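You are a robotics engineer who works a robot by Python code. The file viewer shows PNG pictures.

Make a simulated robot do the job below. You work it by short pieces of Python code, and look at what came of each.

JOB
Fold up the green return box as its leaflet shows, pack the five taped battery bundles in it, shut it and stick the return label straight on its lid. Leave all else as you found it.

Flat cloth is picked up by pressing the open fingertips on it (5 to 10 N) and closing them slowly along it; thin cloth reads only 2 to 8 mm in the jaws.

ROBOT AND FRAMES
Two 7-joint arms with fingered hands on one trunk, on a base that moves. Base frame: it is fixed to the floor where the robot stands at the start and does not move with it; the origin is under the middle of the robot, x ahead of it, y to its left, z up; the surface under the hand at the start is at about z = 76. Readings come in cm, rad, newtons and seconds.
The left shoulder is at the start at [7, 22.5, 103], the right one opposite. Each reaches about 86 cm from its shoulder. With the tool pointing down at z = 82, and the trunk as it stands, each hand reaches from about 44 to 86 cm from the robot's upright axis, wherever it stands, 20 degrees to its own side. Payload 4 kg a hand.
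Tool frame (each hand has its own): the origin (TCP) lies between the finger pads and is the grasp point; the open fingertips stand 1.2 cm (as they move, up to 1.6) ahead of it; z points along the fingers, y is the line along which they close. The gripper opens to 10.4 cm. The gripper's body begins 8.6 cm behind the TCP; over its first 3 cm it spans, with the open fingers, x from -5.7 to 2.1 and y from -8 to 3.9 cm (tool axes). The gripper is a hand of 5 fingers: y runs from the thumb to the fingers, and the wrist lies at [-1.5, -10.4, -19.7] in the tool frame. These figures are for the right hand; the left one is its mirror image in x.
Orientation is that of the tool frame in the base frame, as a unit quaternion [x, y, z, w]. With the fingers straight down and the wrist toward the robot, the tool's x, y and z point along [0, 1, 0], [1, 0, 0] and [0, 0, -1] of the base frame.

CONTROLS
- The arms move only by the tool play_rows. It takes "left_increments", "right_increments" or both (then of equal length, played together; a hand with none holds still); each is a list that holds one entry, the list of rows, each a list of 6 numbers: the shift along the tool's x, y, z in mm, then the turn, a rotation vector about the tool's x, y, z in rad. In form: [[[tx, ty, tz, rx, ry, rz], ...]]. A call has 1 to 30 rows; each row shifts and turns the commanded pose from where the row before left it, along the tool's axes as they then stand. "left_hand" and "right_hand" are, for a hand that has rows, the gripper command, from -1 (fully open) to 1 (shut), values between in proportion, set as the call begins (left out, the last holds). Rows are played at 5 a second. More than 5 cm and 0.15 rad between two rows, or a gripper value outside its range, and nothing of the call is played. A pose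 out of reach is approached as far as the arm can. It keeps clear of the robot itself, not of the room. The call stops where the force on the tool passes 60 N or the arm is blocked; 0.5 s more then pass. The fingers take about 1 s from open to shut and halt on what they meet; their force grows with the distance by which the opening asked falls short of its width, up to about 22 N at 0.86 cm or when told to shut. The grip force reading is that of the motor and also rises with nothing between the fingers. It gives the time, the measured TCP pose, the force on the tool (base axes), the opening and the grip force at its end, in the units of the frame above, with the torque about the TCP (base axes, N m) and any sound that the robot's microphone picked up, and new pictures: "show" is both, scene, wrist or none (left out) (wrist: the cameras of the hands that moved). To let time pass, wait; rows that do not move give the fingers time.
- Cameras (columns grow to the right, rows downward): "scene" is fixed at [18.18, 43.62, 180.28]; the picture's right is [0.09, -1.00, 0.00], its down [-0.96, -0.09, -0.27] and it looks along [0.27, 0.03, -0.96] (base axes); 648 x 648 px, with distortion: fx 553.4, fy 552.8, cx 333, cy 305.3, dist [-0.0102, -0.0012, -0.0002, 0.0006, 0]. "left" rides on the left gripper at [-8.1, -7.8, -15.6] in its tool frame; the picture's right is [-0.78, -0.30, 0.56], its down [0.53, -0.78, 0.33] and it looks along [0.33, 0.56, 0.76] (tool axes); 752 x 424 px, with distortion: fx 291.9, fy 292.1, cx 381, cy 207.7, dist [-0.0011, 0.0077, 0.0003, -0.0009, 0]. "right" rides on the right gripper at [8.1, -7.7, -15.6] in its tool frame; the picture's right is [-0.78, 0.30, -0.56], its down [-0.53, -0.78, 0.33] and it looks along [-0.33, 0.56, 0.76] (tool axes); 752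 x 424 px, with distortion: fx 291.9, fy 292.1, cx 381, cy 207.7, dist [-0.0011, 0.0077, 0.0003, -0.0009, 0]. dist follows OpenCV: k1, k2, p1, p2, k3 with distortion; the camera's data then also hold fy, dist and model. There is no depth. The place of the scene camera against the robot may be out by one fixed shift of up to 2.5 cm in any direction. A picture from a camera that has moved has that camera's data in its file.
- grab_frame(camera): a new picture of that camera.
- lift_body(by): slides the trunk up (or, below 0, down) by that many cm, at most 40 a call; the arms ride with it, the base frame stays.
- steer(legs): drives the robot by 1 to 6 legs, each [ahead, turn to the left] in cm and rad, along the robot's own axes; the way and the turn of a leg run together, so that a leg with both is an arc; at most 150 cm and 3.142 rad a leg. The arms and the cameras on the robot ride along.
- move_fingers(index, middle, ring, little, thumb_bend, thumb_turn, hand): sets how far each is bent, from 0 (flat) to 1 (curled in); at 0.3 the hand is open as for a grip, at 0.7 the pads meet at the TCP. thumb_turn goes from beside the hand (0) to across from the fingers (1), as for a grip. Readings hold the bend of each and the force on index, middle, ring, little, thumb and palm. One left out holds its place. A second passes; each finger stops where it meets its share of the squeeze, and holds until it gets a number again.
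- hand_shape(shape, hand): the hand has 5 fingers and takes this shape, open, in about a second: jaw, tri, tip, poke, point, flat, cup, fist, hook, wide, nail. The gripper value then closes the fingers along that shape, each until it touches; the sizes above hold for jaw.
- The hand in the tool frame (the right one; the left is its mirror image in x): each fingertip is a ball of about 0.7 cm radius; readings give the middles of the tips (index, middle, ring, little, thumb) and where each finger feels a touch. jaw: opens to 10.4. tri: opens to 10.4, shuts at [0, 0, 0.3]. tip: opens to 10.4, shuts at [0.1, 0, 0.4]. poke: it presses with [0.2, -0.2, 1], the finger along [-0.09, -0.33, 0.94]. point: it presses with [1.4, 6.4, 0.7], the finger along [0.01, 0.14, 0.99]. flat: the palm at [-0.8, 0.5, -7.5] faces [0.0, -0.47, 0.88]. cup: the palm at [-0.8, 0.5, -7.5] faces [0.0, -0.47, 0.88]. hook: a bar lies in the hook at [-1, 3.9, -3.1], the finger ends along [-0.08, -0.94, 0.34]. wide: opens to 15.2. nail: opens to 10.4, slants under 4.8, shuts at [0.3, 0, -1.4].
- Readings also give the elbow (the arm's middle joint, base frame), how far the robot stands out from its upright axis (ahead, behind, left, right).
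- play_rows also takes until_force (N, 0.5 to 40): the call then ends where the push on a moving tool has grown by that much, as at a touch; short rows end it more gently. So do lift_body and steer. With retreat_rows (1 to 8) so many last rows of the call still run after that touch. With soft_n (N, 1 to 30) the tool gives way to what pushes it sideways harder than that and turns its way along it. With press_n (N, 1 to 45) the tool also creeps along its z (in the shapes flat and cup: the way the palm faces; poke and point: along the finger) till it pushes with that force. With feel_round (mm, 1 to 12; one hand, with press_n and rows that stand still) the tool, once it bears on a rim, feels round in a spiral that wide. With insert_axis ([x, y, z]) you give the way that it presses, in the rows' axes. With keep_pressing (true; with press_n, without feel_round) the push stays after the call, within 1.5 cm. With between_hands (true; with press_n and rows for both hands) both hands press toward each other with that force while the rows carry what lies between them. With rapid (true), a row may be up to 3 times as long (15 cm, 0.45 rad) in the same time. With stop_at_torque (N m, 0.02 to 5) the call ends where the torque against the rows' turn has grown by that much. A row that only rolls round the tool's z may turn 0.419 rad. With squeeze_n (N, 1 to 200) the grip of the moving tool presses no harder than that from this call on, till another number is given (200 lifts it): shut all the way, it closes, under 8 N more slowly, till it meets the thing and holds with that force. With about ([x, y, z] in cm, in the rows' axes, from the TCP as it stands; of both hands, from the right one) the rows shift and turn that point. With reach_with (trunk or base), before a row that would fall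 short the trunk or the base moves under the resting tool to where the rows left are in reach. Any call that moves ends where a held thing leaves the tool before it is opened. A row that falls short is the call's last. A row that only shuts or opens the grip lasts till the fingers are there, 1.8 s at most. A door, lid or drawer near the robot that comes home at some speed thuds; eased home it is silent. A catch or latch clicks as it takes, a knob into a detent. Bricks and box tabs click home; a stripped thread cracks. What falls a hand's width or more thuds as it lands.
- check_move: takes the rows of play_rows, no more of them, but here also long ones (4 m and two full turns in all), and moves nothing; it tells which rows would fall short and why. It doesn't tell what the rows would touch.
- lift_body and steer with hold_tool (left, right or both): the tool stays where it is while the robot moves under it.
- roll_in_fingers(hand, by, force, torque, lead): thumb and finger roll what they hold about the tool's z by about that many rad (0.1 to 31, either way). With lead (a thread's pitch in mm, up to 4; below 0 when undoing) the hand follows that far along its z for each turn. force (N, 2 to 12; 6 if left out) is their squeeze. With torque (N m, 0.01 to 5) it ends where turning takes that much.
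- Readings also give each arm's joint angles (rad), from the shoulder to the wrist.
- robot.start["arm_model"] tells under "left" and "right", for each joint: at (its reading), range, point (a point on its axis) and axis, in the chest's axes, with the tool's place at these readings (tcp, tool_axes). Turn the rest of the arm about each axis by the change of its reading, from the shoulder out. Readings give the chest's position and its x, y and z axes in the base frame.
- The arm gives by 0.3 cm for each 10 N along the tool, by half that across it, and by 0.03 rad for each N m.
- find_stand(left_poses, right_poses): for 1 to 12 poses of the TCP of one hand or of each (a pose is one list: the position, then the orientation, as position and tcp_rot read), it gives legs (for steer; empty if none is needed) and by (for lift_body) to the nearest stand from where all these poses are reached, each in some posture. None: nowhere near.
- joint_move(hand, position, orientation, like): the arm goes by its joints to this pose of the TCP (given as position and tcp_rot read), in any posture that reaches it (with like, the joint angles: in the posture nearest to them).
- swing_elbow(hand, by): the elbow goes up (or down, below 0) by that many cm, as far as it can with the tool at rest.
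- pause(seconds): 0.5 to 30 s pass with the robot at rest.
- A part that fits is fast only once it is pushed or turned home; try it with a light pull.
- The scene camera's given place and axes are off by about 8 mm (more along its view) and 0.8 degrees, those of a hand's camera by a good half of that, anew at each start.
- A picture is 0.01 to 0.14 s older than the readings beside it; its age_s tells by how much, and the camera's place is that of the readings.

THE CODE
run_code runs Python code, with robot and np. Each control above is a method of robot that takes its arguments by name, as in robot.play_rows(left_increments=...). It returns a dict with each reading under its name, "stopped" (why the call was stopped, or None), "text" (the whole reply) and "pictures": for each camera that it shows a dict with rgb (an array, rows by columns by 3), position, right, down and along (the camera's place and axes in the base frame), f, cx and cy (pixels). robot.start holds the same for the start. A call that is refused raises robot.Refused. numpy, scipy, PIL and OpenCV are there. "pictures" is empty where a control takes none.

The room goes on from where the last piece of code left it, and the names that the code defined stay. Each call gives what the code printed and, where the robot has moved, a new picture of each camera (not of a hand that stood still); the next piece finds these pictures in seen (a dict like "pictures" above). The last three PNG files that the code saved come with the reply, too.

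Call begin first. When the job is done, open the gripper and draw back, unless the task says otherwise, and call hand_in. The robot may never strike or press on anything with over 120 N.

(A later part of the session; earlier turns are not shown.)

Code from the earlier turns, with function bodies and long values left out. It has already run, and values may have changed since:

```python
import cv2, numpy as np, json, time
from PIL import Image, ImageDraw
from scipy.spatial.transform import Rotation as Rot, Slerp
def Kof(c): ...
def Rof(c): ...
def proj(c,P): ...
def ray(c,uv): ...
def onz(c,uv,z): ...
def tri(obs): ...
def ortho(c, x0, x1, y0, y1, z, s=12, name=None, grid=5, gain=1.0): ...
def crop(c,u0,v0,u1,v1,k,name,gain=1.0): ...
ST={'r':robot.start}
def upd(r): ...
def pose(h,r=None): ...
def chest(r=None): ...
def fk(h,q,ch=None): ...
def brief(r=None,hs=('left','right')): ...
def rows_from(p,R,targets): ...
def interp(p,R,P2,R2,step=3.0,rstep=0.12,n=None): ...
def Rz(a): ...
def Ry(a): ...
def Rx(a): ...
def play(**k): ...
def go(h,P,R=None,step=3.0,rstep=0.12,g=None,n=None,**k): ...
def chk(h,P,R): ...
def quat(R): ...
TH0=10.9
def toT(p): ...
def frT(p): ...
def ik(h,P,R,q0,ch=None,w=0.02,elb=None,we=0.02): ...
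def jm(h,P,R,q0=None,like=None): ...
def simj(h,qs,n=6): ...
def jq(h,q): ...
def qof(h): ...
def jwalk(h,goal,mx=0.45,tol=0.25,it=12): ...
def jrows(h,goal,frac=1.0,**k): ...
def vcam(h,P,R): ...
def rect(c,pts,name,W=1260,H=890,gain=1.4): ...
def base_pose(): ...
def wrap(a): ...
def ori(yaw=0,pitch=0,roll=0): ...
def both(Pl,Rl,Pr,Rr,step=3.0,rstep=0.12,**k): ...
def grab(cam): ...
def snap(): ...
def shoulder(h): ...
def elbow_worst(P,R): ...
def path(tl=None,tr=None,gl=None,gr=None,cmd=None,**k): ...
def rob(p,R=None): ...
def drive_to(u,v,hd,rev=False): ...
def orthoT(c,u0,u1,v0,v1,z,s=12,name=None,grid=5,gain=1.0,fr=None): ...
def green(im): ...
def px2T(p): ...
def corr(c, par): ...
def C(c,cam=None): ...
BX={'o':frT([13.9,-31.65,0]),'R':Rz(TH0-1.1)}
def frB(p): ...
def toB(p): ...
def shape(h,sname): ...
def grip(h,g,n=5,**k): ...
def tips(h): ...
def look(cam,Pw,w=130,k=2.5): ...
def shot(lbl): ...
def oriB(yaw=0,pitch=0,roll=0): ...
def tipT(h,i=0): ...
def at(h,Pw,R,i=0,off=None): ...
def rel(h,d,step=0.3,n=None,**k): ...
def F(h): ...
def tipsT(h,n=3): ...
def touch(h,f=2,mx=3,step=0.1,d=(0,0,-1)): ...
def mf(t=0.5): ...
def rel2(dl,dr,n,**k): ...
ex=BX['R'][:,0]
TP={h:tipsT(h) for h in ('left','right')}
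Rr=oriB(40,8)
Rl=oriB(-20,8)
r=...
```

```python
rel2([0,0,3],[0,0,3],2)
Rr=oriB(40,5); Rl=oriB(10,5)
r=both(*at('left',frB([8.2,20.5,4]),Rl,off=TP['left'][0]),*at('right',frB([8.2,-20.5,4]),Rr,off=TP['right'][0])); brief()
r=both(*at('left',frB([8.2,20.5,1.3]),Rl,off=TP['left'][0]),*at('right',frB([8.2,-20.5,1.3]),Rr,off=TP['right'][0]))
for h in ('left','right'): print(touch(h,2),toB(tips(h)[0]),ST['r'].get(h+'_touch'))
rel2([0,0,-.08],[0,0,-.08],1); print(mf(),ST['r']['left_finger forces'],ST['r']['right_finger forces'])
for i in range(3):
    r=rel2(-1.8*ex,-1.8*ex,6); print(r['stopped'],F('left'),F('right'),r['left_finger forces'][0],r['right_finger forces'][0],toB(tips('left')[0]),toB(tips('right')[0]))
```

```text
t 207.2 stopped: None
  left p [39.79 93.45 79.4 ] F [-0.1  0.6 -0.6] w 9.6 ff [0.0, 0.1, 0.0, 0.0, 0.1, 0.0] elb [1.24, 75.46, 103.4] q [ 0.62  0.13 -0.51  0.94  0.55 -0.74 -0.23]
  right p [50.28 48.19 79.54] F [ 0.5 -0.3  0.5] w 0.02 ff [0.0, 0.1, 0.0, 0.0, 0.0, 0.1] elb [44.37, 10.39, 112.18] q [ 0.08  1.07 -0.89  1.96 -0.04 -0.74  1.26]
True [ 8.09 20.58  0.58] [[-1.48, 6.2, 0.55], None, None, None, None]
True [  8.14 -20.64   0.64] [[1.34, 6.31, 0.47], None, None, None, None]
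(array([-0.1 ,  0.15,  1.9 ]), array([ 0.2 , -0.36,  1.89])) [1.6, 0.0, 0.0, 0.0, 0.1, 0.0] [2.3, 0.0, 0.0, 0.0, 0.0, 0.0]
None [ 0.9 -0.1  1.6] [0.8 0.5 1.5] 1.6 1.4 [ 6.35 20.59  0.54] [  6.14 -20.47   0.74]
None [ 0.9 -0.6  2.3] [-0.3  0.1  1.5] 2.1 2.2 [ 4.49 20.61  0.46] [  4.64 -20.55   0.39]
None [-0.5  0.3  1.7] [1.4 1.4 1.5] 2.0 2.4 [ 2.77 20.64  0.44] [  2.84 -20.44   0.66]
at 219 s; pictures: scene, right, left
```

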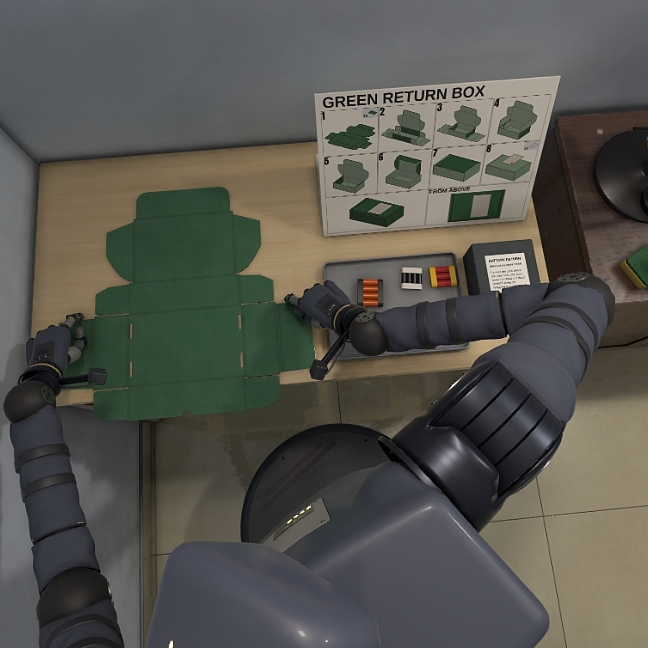

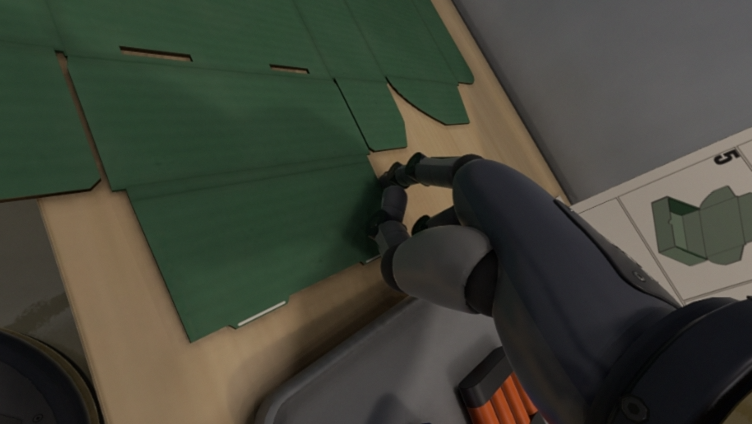

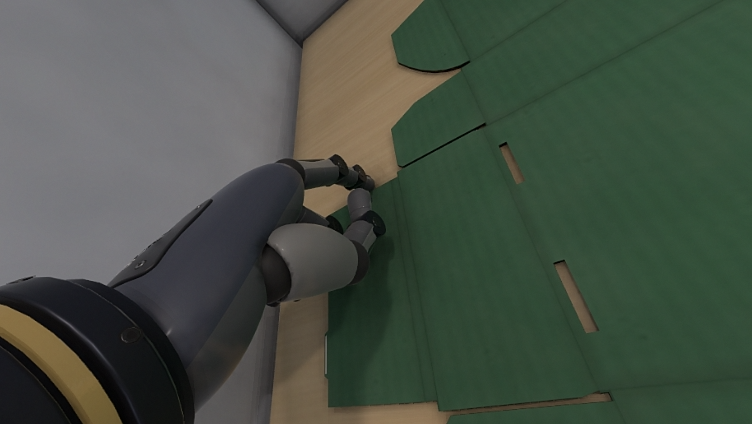

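```python
boxlib=r'''
# panel: parent, hinge point, hinge axis (positive = fold up/in), outline in flat coords
PAN={}
def _p(n,par,pt,ax,poly): PAN[n]=(par,np.array(list(pt)+[0.15]),np.array(list(ax)+[0.]),np.array([list(q)+[0.15] for q in poly],float))
_p('base',None,(0,0),(1,0),[(-7.2,-11.3),(7.2,-11.3),(7.2,11.3),(-7.2,11.3)])
_p('front','base',(-7.2,0),(0,1),[(-7.2,-11.05),(-13.6,-11.05),(-13.6,-1),(-12.9,-.7),(-12.6,0),(-12.9,.7),(-13.6,1),(-13.6,11.05),(-7.2,11.05)])
_p('back','base',(7.2,0),(0,-1),[(7.2,-11.05),(13.7,-11.05),(13.7,11.05),(7.2,11.05)])
_p('lid','back',(13.7,0),(0,-1),[(13.7,-10.2),(27.65,-10.2),(27.65,10.2),(13.7,10.2)])
_p('tuck','lid',(27.6,0),(0,-1),[(27.6,-9.7),(31.7,-9.7),(32.9,-9.2),(33.5,-7.9),(33.5,7.9),(32.9,9.2),(31.7,9.7),(27.6,9.7)])
for sn,sg in (('L',1),('R',-1)):
    _p('fe'+sn,'front',(0,sg*11.05),(sg,0),[(-7.4,sg*11.05),(-7.4,sg*17.3),(-7.85,sg*17.75),(-11.9,sg*17.75),(-13.15,sg*15.2),(-13.4,sg*11.05)])
    _p('be'+sn,'back',(0,sg*11.05),(sg,0),[(7.5,sg*11.05),(7.5,sg*17.3),(7.95,sg*17.75),(11.95,sg*17.75),(13.2,sg*15.2),(13.45,sg*11.05)])
    _p('side'+sn,'base',(0,sg*11.3),(sg,0),[(-7.25,sg*11.3),(-7.25,sg*17.9),(7.3,sg*17.9),(7.3,sg*11.3)])
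    _p('sp'+sn,'side'+sn,(0,sg*17.9),(sg,0),[(-6.9,sg*17.9),(-6.9,sg*18.55),(6.95,sg*18.55),(6.95,sg*17.9)])
    _p('in'+sn,'sp'+sn,(0,sg*18.55),(sg,0),[(-6.85,sg*18.55),(-6.55,sg*24.85),(6.65,sg*24.85),(6.9,sg*18.55)])
    _p('wing'+sn,'lid',(0,sg*10.2),(sg,0),[(14,sg*10.2),(14.3,sg*11.5),(15.2,sg*12.8),(16.6,sg*14),(20,sg*15.8),(25,sg*15.8),(26.9,sg*10.2)])
ANG={k:0. for k in PAN}
def pantf(n,A):
    par,pt,ax,poly=PAN[n]
    if par is None: return np.eye(3),np.zeros(3)
    R,t=pantf(par,A); Q=Rot.from_rotvec(ax*np.radians(A[n])).as_matrix()
    return R@Q, t+R@(pt-Q@pt)
def pp(n,xy,A=None,dz=0.):
    # point of panel n (flat coords) in box frame; dz>0 is toward the inside face
    R,t=pantf(n,A or ANG); return R@np.array([xy[0],xy[1],0.15+dz])+t
def outl(n,A=None):
    R,t=pantf(n,A or ANG); return PAN[n][3]@R.T+t
def overlay(c,A=None,k=2,roi=None,gain=1.3,names=None,pts=None,col=(255,255,0)):
    cc=C(c); im=np.clip(c['rgb']*float(gain),0,255).astype(np.uint8)
    if roi is None: roi=(0,0,im.shape[1],im.shape[0])
    im=cv2.resize(im[roi[1]:roi[3],roi[0]:roi[2]],None,fx=k,fy=k,interpolation=cv2.INTER_CUBIC); ov=im.copy()
    def tp(Pw): return (proj(cc,Pw)-roi[:2]+.5)*k-.5
    for n in (PAN if names is None else names):
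        W=frB(outl(n,A))
        if ((W-cc['position'])@cc['along']).min()<2: continue
        cv2.polylines(ov,[np.int32(np.clip(tp(W),-5000,5000)*8)],True,col,1,cv2.LINE_AA,3)
    im=cv2.addWeighted(im,.5,ov,.5,0)
    if pts is not None:
        for q in tp(np.array(pts)): cv2.circle(im,(int(q[0]),int(q[1])),3,(255,0,0),1)
    return im
def gradim(c):
    if 'g' not in c:
        f=cv2.GaussianBlur(np.log(c['rgb'].astype(np.float32)+12),(0,0),0.8)
        c['g']=(cv2.Sobel(f,cv2.CV_32F,1,0)/8,cv2.Sobel(f,cv2.CV_32F,0,1)/8)
        r=cv2.GaussianBlur(c['rgb'].astype(np.float32),(0,0),0.8)
        m=((r[...,1]-r[...,0])/(r[...,1]+r[...,0]+6)>0.08)&(r[...,1]>r[...,2]*1.08)
        c['gm']=cv2.dilate(m.astype(np.uint8),np.ones((5,5),np.uint8)).astype(np.float32)
    return c['g']
def samp(im,uv): return cv2.remap(im,uv[None,:,0].astype(np.float32),uv[None,:,1].astype(np.float32),cv2.INTER_LINEAR)[0]
def escore(cs,names,A=None):
    Pa=[];Pb=[]
    for n in names:
        o=outl(n,A)
        for a,b in zip(o,np.roll(o,-1,0)):
            m=max(1,int(np.linalg.norm(b-a)/0.4)); t=(np.arange(m)[:,None]+.5)/m
            Pa.append(a+(b-a)*t); Pb.append(a+(b-a)*(t+.02))
    Pa=frB(np.vstack(Pa)); Pb=frB(np.vstack(Pb)); sc=0
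    for c in cs:
        cc=C(c); gx,gy=gradim(c); ua=proj(cc,Pa); d=proj(cc,Pb)-ua; d/=np.linalg.norm(d,axis=1,keepdims=True)+1e-9
        g=np.linalg.norm(samp(gx,ua)*d[:,1:]-samp(gy,ua)*d[:,:1],axis=1)
        sc+=(np.minimum(g,0.12)*samp(c['gm'],ua)).sum()
    return sc/len(Pa)
def fit1(cs,n,lo,hi,names=None,st=1.0,setit=True):
    A=dict(ANG); res=[]
    for a in np.arange(lo,hi+.01,st):
        for q in (n if isinstance(n,(list,tuple)) else [n]): A[q]=a
        res.append((escore(cs,names or [n],A),a))
    res=np.array(res); i=res[:,0].argmax()
    far=res[np.abs(res[:,1]-res[i,1])>6]
    print('fit',n,res[i,1],'score %.3f'%res[i,0],'next',far[far[:,0].argmax()] if len(far) else None)
    if setit:
        for q in (n if isinstance(n,(list,tuple)) else [n]): ANG[q]=float(res[i,1])
    return res[i,1]
def fitpose(cs,names=None,rng=1.0,arng=3.0):
    names=names or list(PAN); o0=BX['o'].copy(); R0=BX['R'].copy()
    def st(x): BX['o']=o0+R0@np.array([x[0],x[1],0]); BX['R']=R0@Rz(x[2])
    def f(x): st(x); return -escore(cs,names)
    x=np.zeros(3); d=np.array([rng,rng,arng])/4.
    cand=[np.array([i,j,k])*d for i in range(-4,5) for j in range(-4,5) for k in (-4,-2,0,2,4)]
    x=min(cand,key=f)
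    from scipy.optimize import minimize
    s_=minimize(f,x,method='Nelder-Mead',options=dict(initial_simplex=np.vstack([x,x+np.diag(d/2)]),xatol=.01,fatol=1e-5)); st(s_.x)
    print('pose shift',s_.x,'score %.3f'%-s_.fun,'T',toT(BX['o']),'yaw %.1f'%(np.degrees(np.arctan2(BX['R'][1,0],BX['R'][0,0]))-TH0))
def grab3(): return [grab('scene'),grab('left'),grab('right')]
def show(cs,name='a.png',roi=(10,130,350,450),**k):
    a=overlay(cs[0],k=3,roi=roi,**k); b=[overlay(c,k=1.4,**k) for c in cs[1:]]
    if b:
        b=np.vstack(b); H=max(a.shape[0],b.shape[0])
        a=np.hstack([np.pad(x,((0,H-x.shape[0]),(0,0),(0,0))) for x in (a,b)])
    Image.fromarray(a).save(name)
'''
open('boxlib.py','w').write(boxlib); exec(boxlib)
rel2(0.5*ex+[0,0,.2],0.5*ex+[0,0,.2],1); rel2([0,0,5],[0,0,5],2)
r=both(frB([-8,8,12]),oriB(-10,8),frB([-6,-16,12]),oriB(30,8))
cs=grab3(); BX['o']=BX['o']-4.7*ex
t0=time.time(); fitpose(cs); print(time.time()-t0)
show(cs)
```

```text
pose shift [ 0.12 -0.16 -0.34] score 0.140 T [  9.31 -31.72   0.  ] yaw -1.4
3.2249128818511963
at 223 s; pictures: scene, right, left
```

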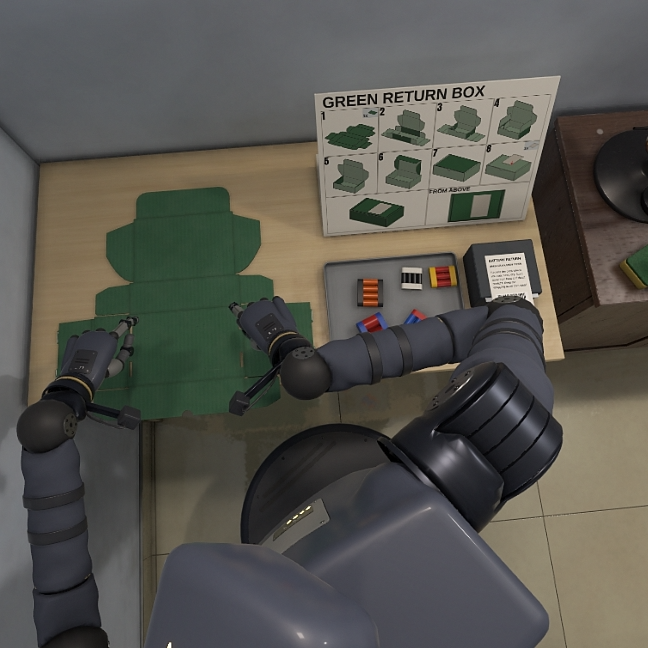

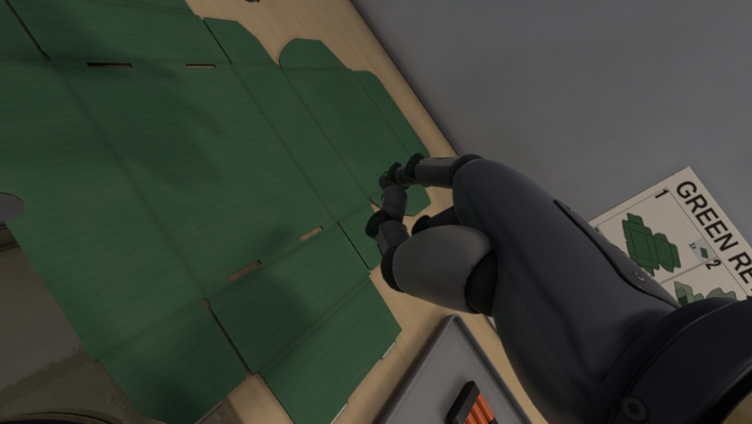

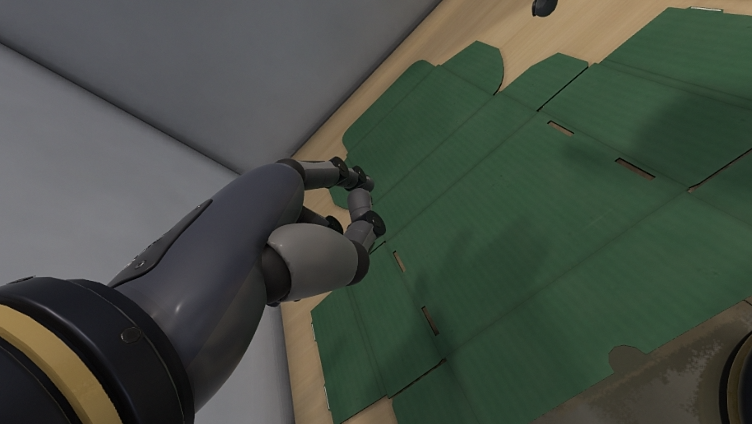

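View /workdir/runs/start0/a.png

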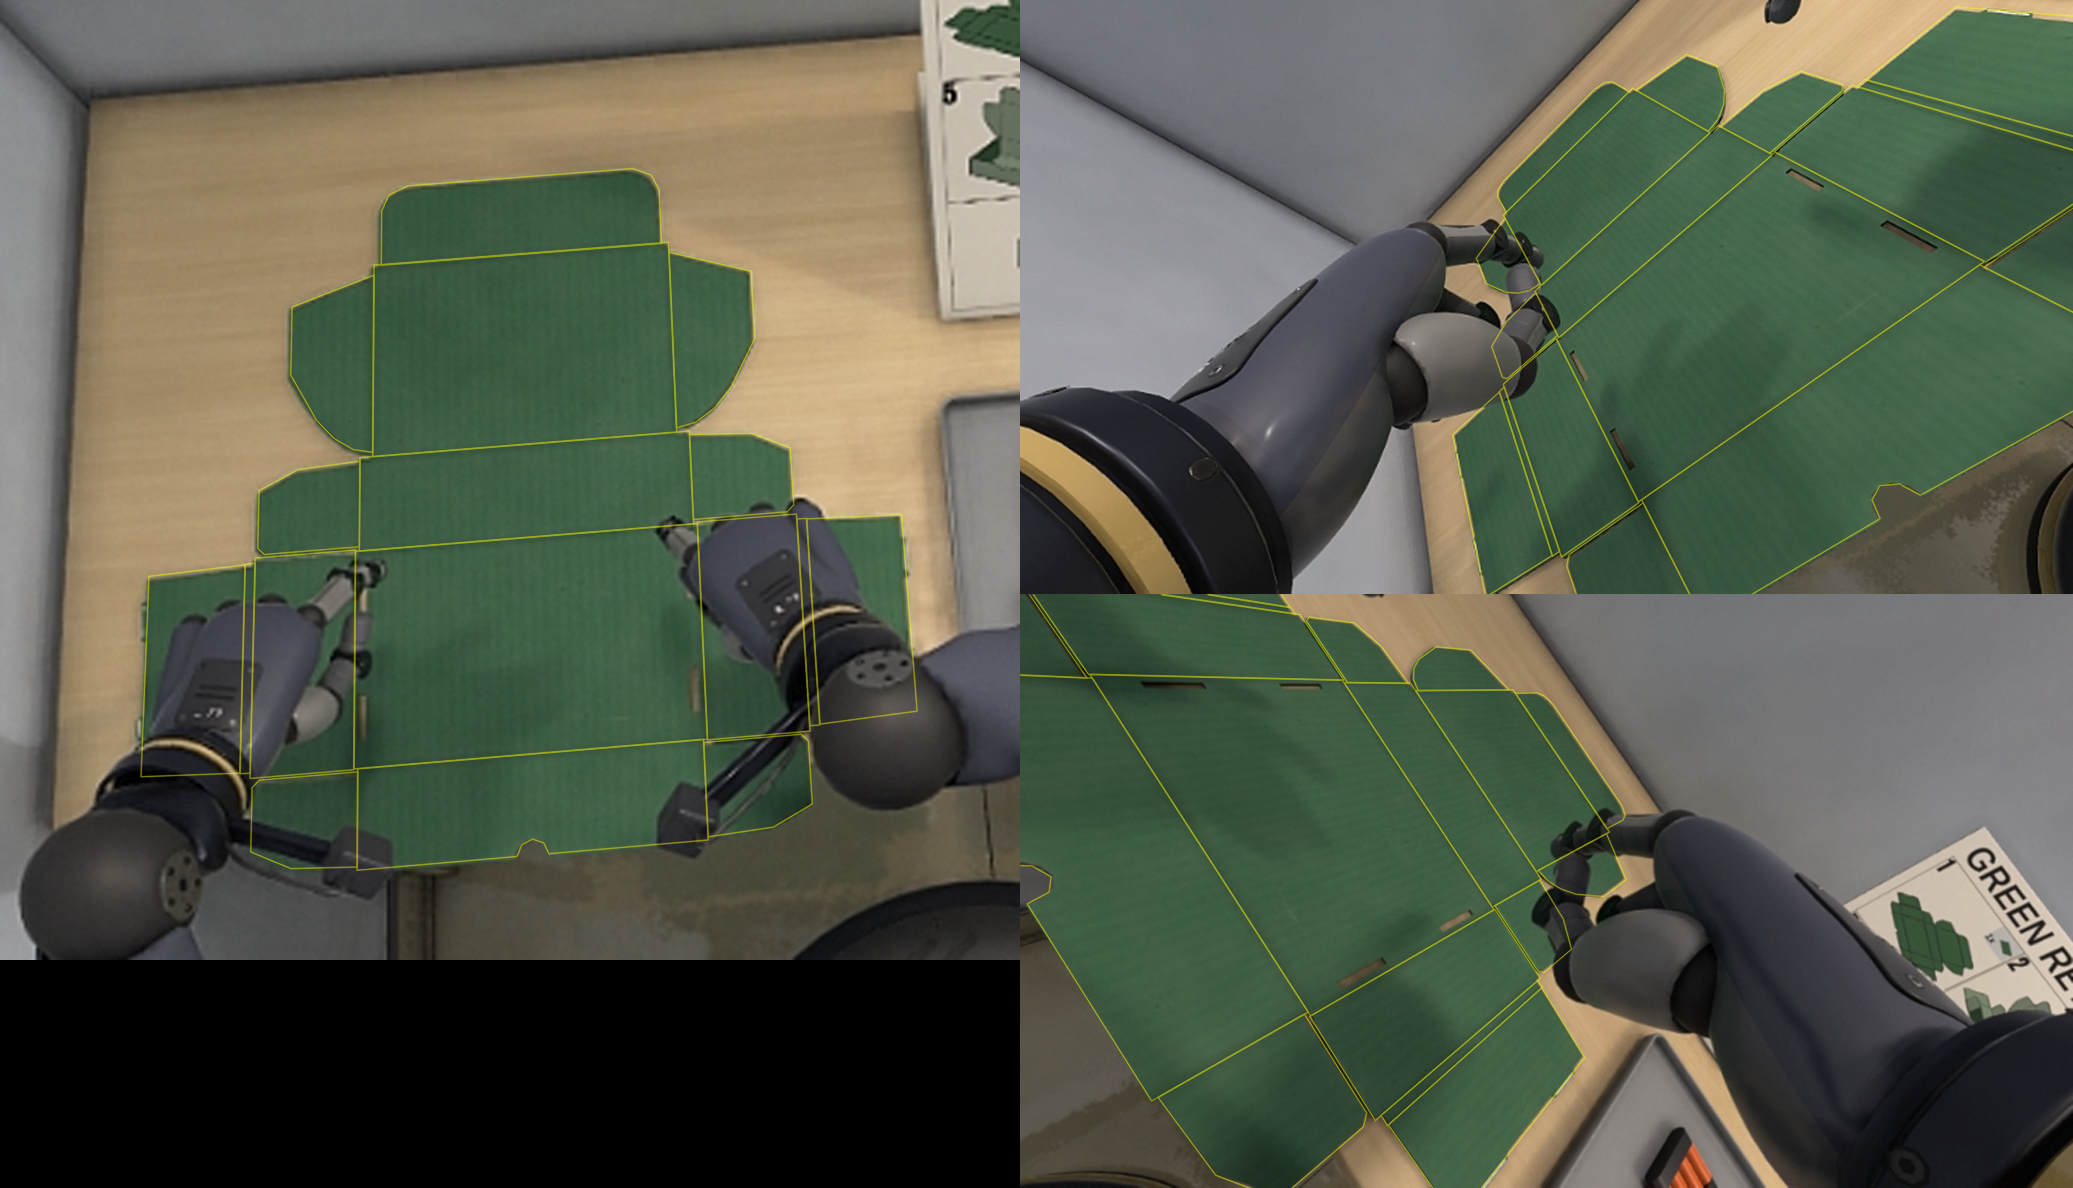

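```python
def show(cs,name='a.png',roi=(10,130,350,450),**k):
    a=overlay(cs[0],k=2.5,roi=roi,**k); b=[overlay(c,k=1.0,**k) for c in cs[1:]]
    if b:
        b=np.vstack(b); H=max(a.shape[0],b.shape[0])
        a=np.hstack([np.pad(x,((0,H-x.shape[0]),(0,0),(0,0))) for x in (a,b)])
    Image.fromarray(a).save(name)
r=upd(robot.lift_body(by=-7,hold_tool='both'))
shape('left','tip'); shape('right','flat'); upd(robot.pause(seconds=2))
TIP_L=tipsT('left'); FLAT_R=tipsT('right'); print(TIP_L,FLAT_R)
r=go('right',*at('right',frB([-17,-8,8]),oriB(25,0),off=FLAT_R[1])); brief(hs=['right'])
r=go('left',frB([1,0,5]),oriB(-75,0)); brief(); print(toB(tips('left')),toT(r['left_elbow']))
```

```text
[[ 0.04  5.83  0.26]
 [ 0.92 -0.44 -4.66]
 [ 2.46 -0.71 -5.62]
 [ 3.61 -0.76 -6.22]
 [ 0.06 -5.98  0.18]] [[ 1.09  9.56 -2.52]
 [-1.12 10.27 -1.49]
 [-3.36  9.77 -2.4 ]
 [-5.55  7.45 -3.7 ]
 [ 4.05  5.54 -4.71]]
t 232.7 stopped: None
  right p [26.24 56.09 85.48] F [0.1 0.1 0.2] w 9.61 ff [0.1, 0.0, 0.0, 0.0, 0.0, 0.0] elb [31.87, 23.84, 90.82] q [ 0.1   0.36 -1.16  2.4  -0.5  -1.89  1.15]
t 236.6 stopped: None
  left p [37.94 71.87 81.07] F [0.3 0.2 0.1] w 9.9 ff [0.0, 0.0, 0.0, 0.0, 0.0, 0.0] elb [4.46, 77.6, 99.2] q [ 0.78  0.11 -0.86  1.17  1.25 -1.46 -1.27]
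  right p [26.14 56.22 85.56] F [0.4 0.3 0.1] w 9.61 ff [0.1, 0.1, 0.0, 0.0, 0.1, 0.0] elb [31.63, 23.34, 91.0] q [ 0.1   0.36 -1.16  2.4  -0.49 -1.89  1.15]
[[ 2.42 -5.76  4.86]
 [ 1.69  0.57  9.73]
 [ 3.11  1.22 10.68]
 [ 4.21  1.57 11.28]
 [-0.53  5.68  4.84]] [-21.56 -19.91  23.2 ]
at 237 s; pictures: scene, right, left
```

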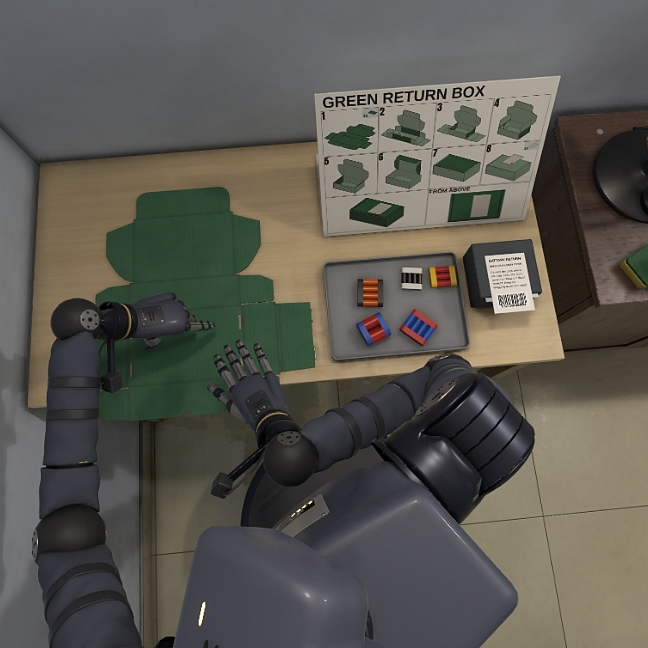

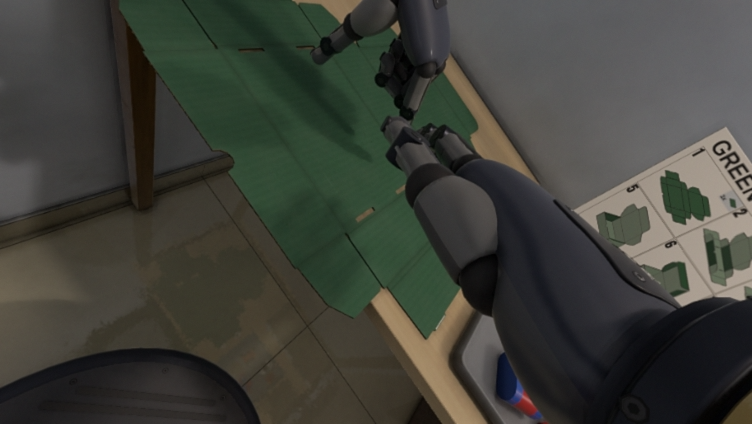

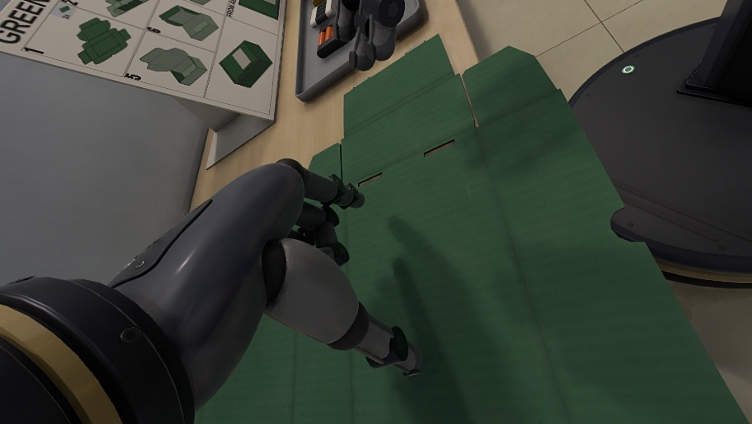

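```python
def hold(h,n=10,rows=6):
    r=play(**{h+'_increments':[[[0.]*6]*rows]},press_n=n,keep_pressing=True)
    print('hold',h,r['stopped'],F(h),r[h+'_finger forces']); return r
go('left',frB([1,0,1.8]),oriB(-75,0)); print(touch('left',3)); hold('left',10)
Rr=oriB(12,0)
def tp(h,pts,R,off,**k):
    p,A=pose(h); T=[]; last=(p,A)
    Rs=R if isinstance(R,list) else [R]*len(pts)
    st=k.pop('step',1.0); rs=k.pop('rstep',0.1)
    for q,Rq in zip(pts,Rs):
        nx=at(h,frB(q),Rq,off=off); T+=interp(*last,*nx,step=st,rstep=rs); last=nx
    return path(tl=T,**k) if h=='left' else path(tr=T,**k)
def st(h,i=0):
    r=ST['r']; print(h,'tip',toB(tips(h)[i]),'F',F(h)@BX['R'],'ff',r[h+'_finger forces'],r['stopped'] or '')
r=tp('right',[(-17,-4.5,5),(-17,-4.5,-4.8),(-10.8,-4.5,-4.8)],Rr,FLAT_R[1],step=2); st('right',1); st('left')
for z in (-3.5,-2,-0.5,1,2):
    r=tp('right',[(-10.8,-4.5,z)],Rr,FLAT_R[1],step=0.5); st('right',1)
cs=grab3(); fit1(cs,'front',0,90,['front','feL','feR']); show(cs)
```

```text
True
hold left None [-0.7  2.2  8.9] [3.8, 0.0, 0.0, 0.0, 4.9, 0.0]
right tip [-4.04 -9.79 11.72] F [-0.21 -0.07  0.1 ] ff [0.0, 0.0, 0.0, 0.0, 0.0, 0.0] 
left tip [ 2.52 -5.36  0.93] F [-1.73  1.2   8.9 ] ff [4.0, 0.0, 0.0, 0.0, 5.1, 0.0] 
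right tip [-9.3  -5.02  0.78] F [ 7.56 -9.98 29.5 ] ff [10.4, 13.3, 6.6, 0.0, 0.0, 0.1] 
right tip [-9.21 -4.99  0.67] F [  9.16 -12.58  40.6 ] ff [7.5, 18.4, 13.3, 0.1, 0.0, 0.0] 
right tip [-10.6   -3.77   0.13] F [ 2.5  -9.34 36.6 ] ff [1.6, 19.6, 12.1, 0.0, 0.0, 0.0] 
right tip [-10.84  -3.67   0.35] F [-0.46 -3.98 23.9 ] ff [0.0, 20.8, 2.3, 0.1, 0.0, 0.0] 
right tip [-10.8   -3.86   0.51] F [ 4.34  2.32 10.4 ] ff [0.0, 9.4, 0.0, 0.1, 0.1, 0.0] 
fit front 82.0 score 0.080 next [ 0.07 75.  ]
at 258 s; pictures: scene, right, left, a.png
```

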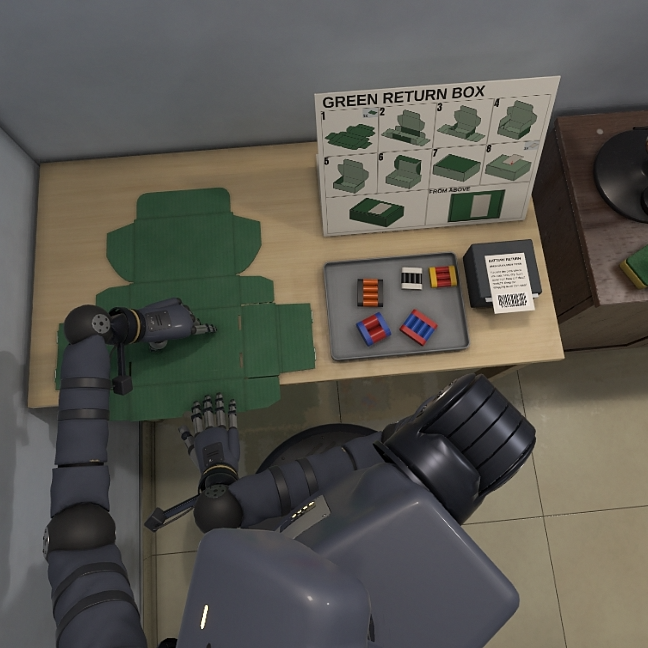

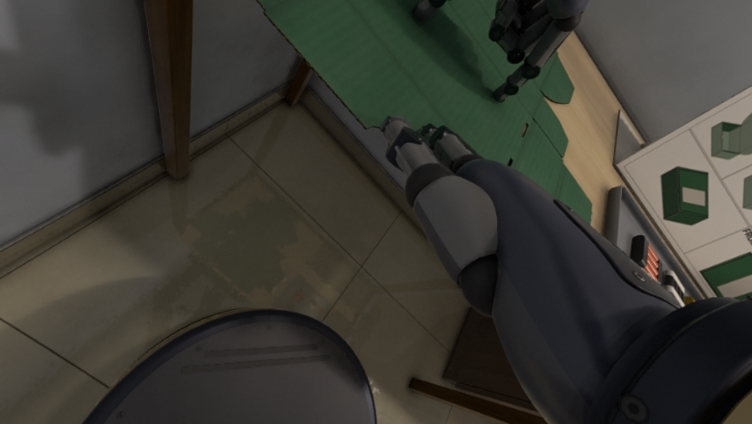

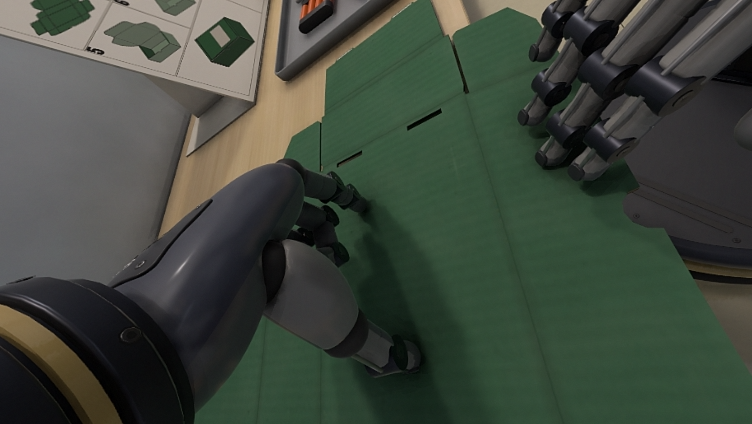

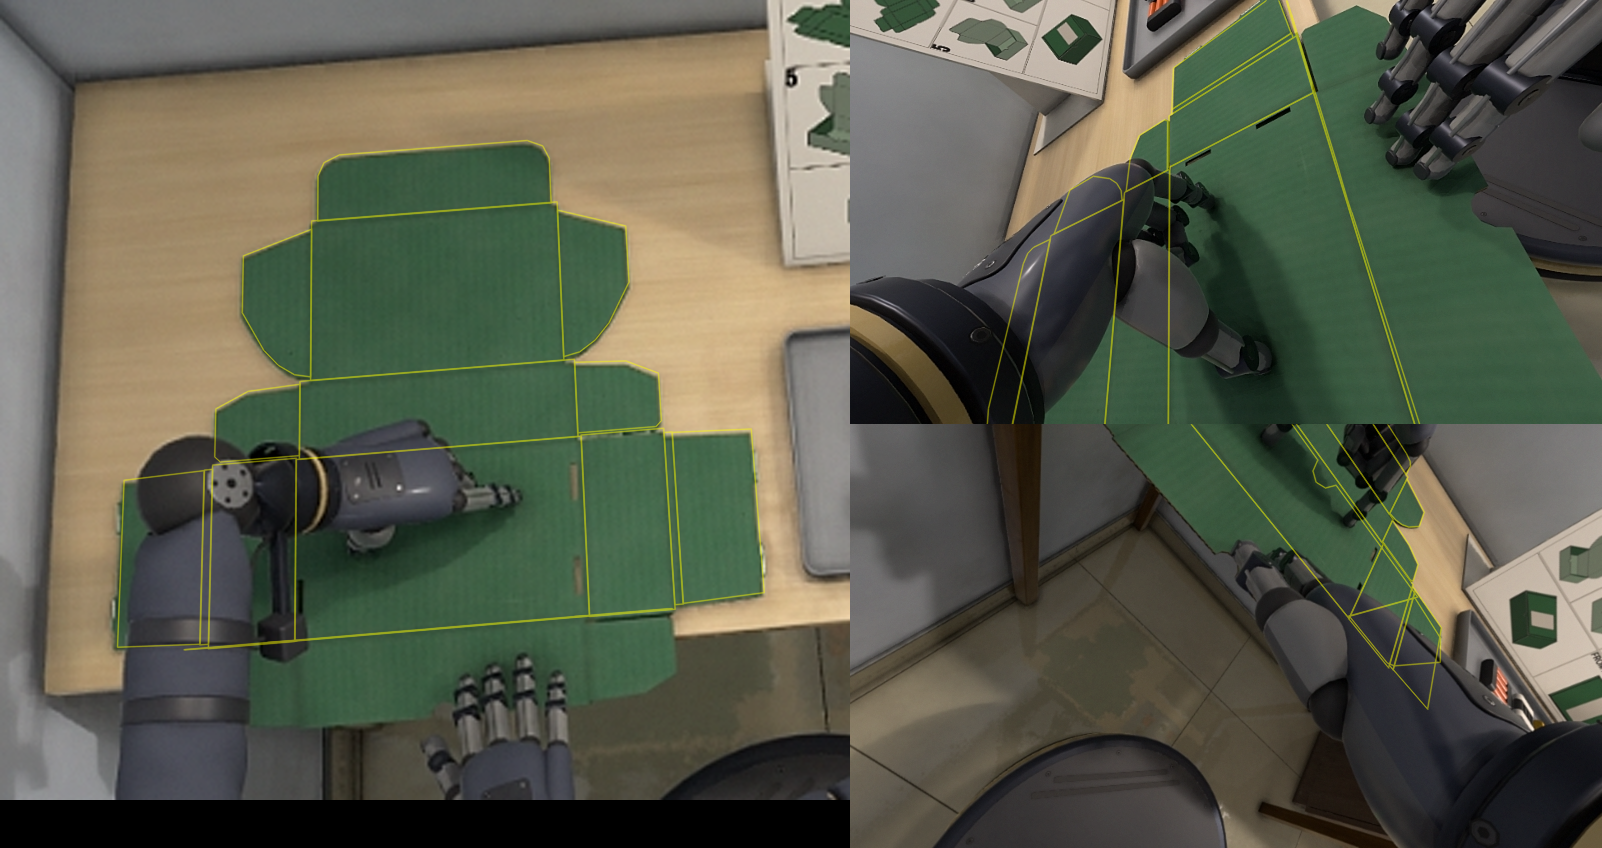

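```python
r=rel('right',[0,0,6],step=1); st('right',1); brief(); print(r['text'][:200])
print(chk('right',*at('right',frB([-17,-4.5,5]),Rr,off=FLAT_R[1])))
print(toB(shoulder('right')),toB(shoulder('left')),toB(chest()[0]))
```

```text
right tip [-10.23  -4.23   5.86] F [-0.49  0.08 -0.6 ] ff [0.1, 0.0, 0.0, 0.0, 0.0, 0.1] 
t 262.1 stopped: None
  left p [38.14 72.11 77.17] F [ 1.1 -1.1  7.9] w 9.29 ff [0.6, 0.0, 0.0, 0.1, 7.8, 0.1] elb [4.52, 76.46, 99.11] q [ 0.76  0.09 -0.87  1.06  1.22 -1.39 -1.34]
  right p [17.33 62.83 81.07] F [-0.5  0.  -0.6] w 9.6 ff [0.1, 0.0, 0.0, 0.0, 0.0, 0.1] elb [22.57, 32.74, 89.3] q [ 0.11 -0.04 -1.18  1.97 -0.51 -2.01  1.36]
t: 262.1
left_position: [38.14, 72.11, 77.17]
left_tcp_rot: [0.977, 0.212, 0.002, -0.004]
left_contact_force: [1.1, -1.1, 7.9]
left_still pressing with: 10
left_moment: [0.42, 0.2, -0.05]
left_grip_wi
every row is in reach
right fingertips at the last pose, as now bent (base frame): [[19.5, 66.4, 82.1], [21.3, 64.8, 81.5], [21.3, 62.4, 82.0], [20.0, 59.5, 83.3], [14.7, 67.7, 84.3]]
[-22.18 -41.15  45.96] [-49.33  -5.27  45.97] [-41.33 -27.43  45.96]
at 262 s; pictures: scene, right
```

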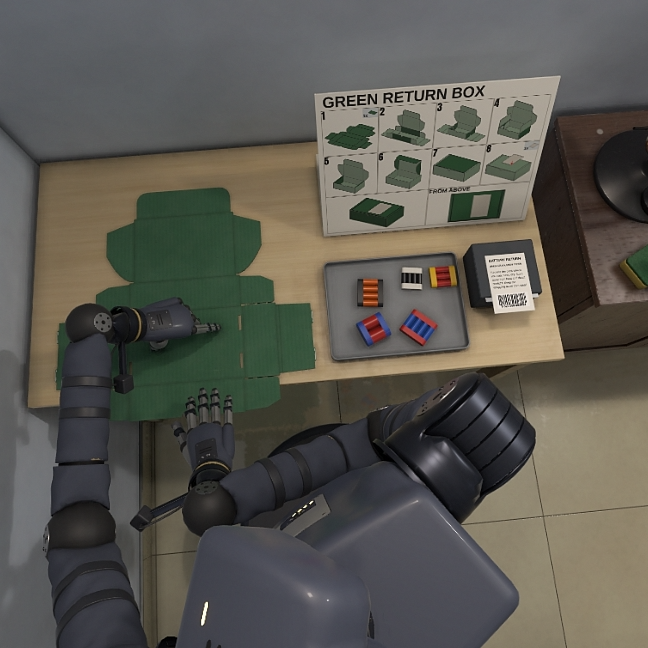

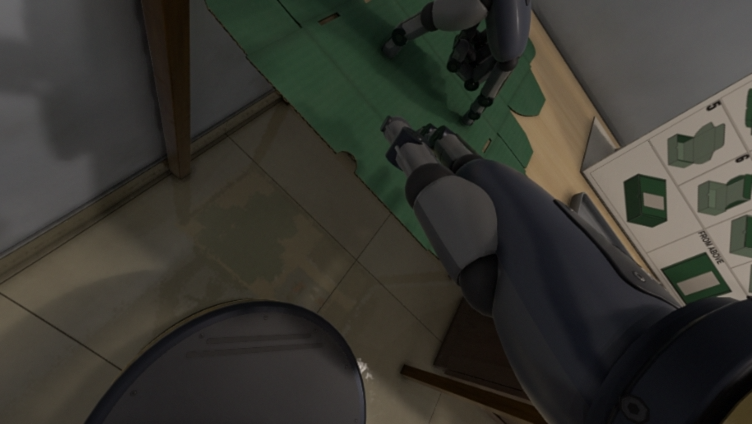

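```python
class Short(Exception): pass
def path(tl=None,tr=None,gl=None,gr=None,tol=0.9,check=True,**k):
    rl=rows_from(*pose('left'),tl) if tl else None
    rr=rows_from(*pose('right'),tr) if tr else None
    n=max(len(rl or []),len(rr or [])); ch=30
    if tl:
        w=np.array([elbow_worst(*t) for t in tl])
        if w[:,1].max()>-7.5: raise Short('left wrist too near the wall %.1f'%w[:,1].max())
        if w[:,0].max()>-8: ch=4
    if rl: rl+= [[0.]*6]*(n-len(rl))
    if rr: rr+= [[0.]*6]*(n-len(rr))
    for i in range(0,n,ch):
        if ch==4 and toT(ST['r']['left_elbow'])[1]>-17:
            upd(robot.swing_elbow(hand='left',by=-6)); print('elbow swung to',toT(ST['r']['left_elbow']))
            if toT(ST['r']['left_elbow'])[1]>-12: raise Short('left elbow too near the wall')
        a={}
        if rl: a['left_increments']=[rl[i:i+ch]]
        if rr: a['right_increments']=[rr[i:i+ch]]
        if check:
            t=robot.check_move(**a)['text']
            if 'fall short' in t: raise Short(t)
        if rl and gl is not None: a['left_hand']=gl
        if rr and gr is not None: a['right_hand']=gr
        r=play(**a,**k)
        if r['stopped']:
            if 'as was asked' in r['stopped']: print('FORCE STOP',r['stopped'][:40],F('left'),F('right')); return r
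            raise Short(r['stopped'])
    for h,t in (('left',tl),('right',tr)):
        if t:
            e=np.linalg.norm(pose(h)[0]-t[-1][0])
            if e>tol: raise Short('%s off target by %.1f: %s'%(h,e,r['text'][:300]))
    return r
rel('left',[0,0,8],step=1.5)
go('right',frB([-10,-20,12]),oriB(45,0))
go('left',frB([-14,8,14]),oriB(0,0))
shape('right','tip'); shape('left','flat'); upd(robot.pause(seconds=2))
TIP_R=tipsT('right'); FLAT_L=tipsT('left'); print(TIP_R,FLAT_L)
ANG['front']=0
cs=grab3(); fitpose(cs,rng=0.5,arng=1.5); fit1(cs,'front',-30,30,['front','feL','feR']); show(cs); brief()
```

```text
Traceback (most recent call last):
  File "code42", line 35, in <module>
    go('right',frB([-10,-20,12]),oriB(45,0))
    ~~^^^^^^^^^^^^^^^^^^^^^^^^^^^^^^^^^^^^^^
  File "code42", line 22, in path
    if 'fall short' in t: raise Short(t)
                          ^^^^^^^^^^^^^^
Short: right hand would fall short: row 6, 7 (row 6: joint 4 at its end (1 is at the shoulder); short by 2.2 cm and 0.052 rad; the last pose is in reach with the trunk moved by 5.0 cm; with reach_with the robot looks for a place from which the rows are in reach)
right fingertips at the last pose, as now bent (base frame): [[35.0, 58.9, 90.6], [37.4, 58.4, 90.0], [38.7, 56.5, 90.5], [39.2, 53.3, 91.8], [30.3, 57.3, 92.8]]
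at 266 s; pictures: scene, left
```

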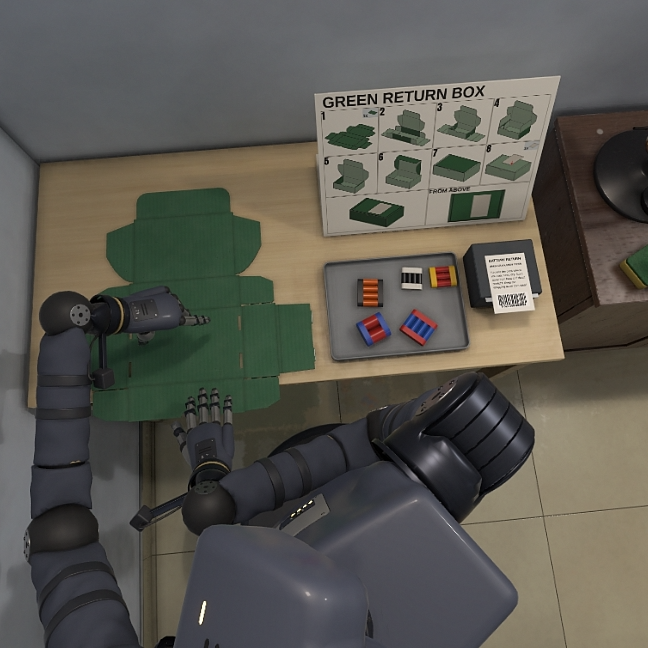

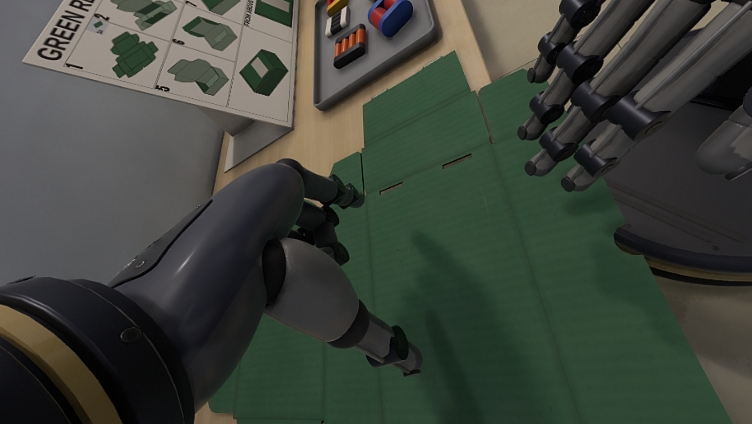

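```python
go('left',frB([-4,10,12]),oriB(-30,0))
go('right',frB([-2,-16,9]),oriB(45,0))
go('left',frB([-16,8,12]),oriB(0,0))
shape('right','tip'); shape('left','flat'); upd(robot.pause(seconds=2))
TIP_R=tipsT('right'); FLAT_L=tipsT('left'); print(TIP_R,FLAT_L)
ANG['front']=0
cs=grab3(); fitpose(cs,rng=0.5,arng=1.5); fit1(cs,'front',-30,30,['front','feL','feR']); show(cs); brief()
```

```text
elbow swung to [-24.3  -27.94  17.93]
[[ 0.13  5.6   0.29]
 [-0.94 -0.45 -4.77]
 [-2.43 -0.72 -5.48]
 [-3.74 -0.78 -6.15]
 [ 0.04 -5.99  0.11]] [[-1.17  9.3  -1.97]
 [ 1.13 10.61 -2.04]
 [ 3.11  9.67 -2.38]
 [ 5.54  7.57 -3.66]
 [-4.13  5.72 -4.66]]
pose shift [-0.12  0.32 -0.04] score 0.133 T [  9.2  -31.39   0.  ] yaw -1.5
fit front -2.0 score 0.153 next [ 0.13 -9.  ]
t 283.6 stopped: None
  left p [19.87 77.05 88.  ] F [-0.5  0.4 -1.3] w 0.0 ff [0.1, 0.1, 0.0, 0.1, 0.0, 0.0] elb [-13.93, 66.26, 89.9] q [ 0.04  0.24 -0.21  2.28  0.46 -1.61 -0.19]
  right p [37.72 55.76 84.82] F [ 0.5 -0.1  0. ] w 9.56 ff [0.0, 0.1, 0.0, 0.0, 0.1, 0.0] elb [41.2, 17.34, 96.94] q [ 0.17  0.74 -0.78  2.38  0.15 -1.46  0.9 ]
at 285 s; pictures: scene, right, left, a.png
```

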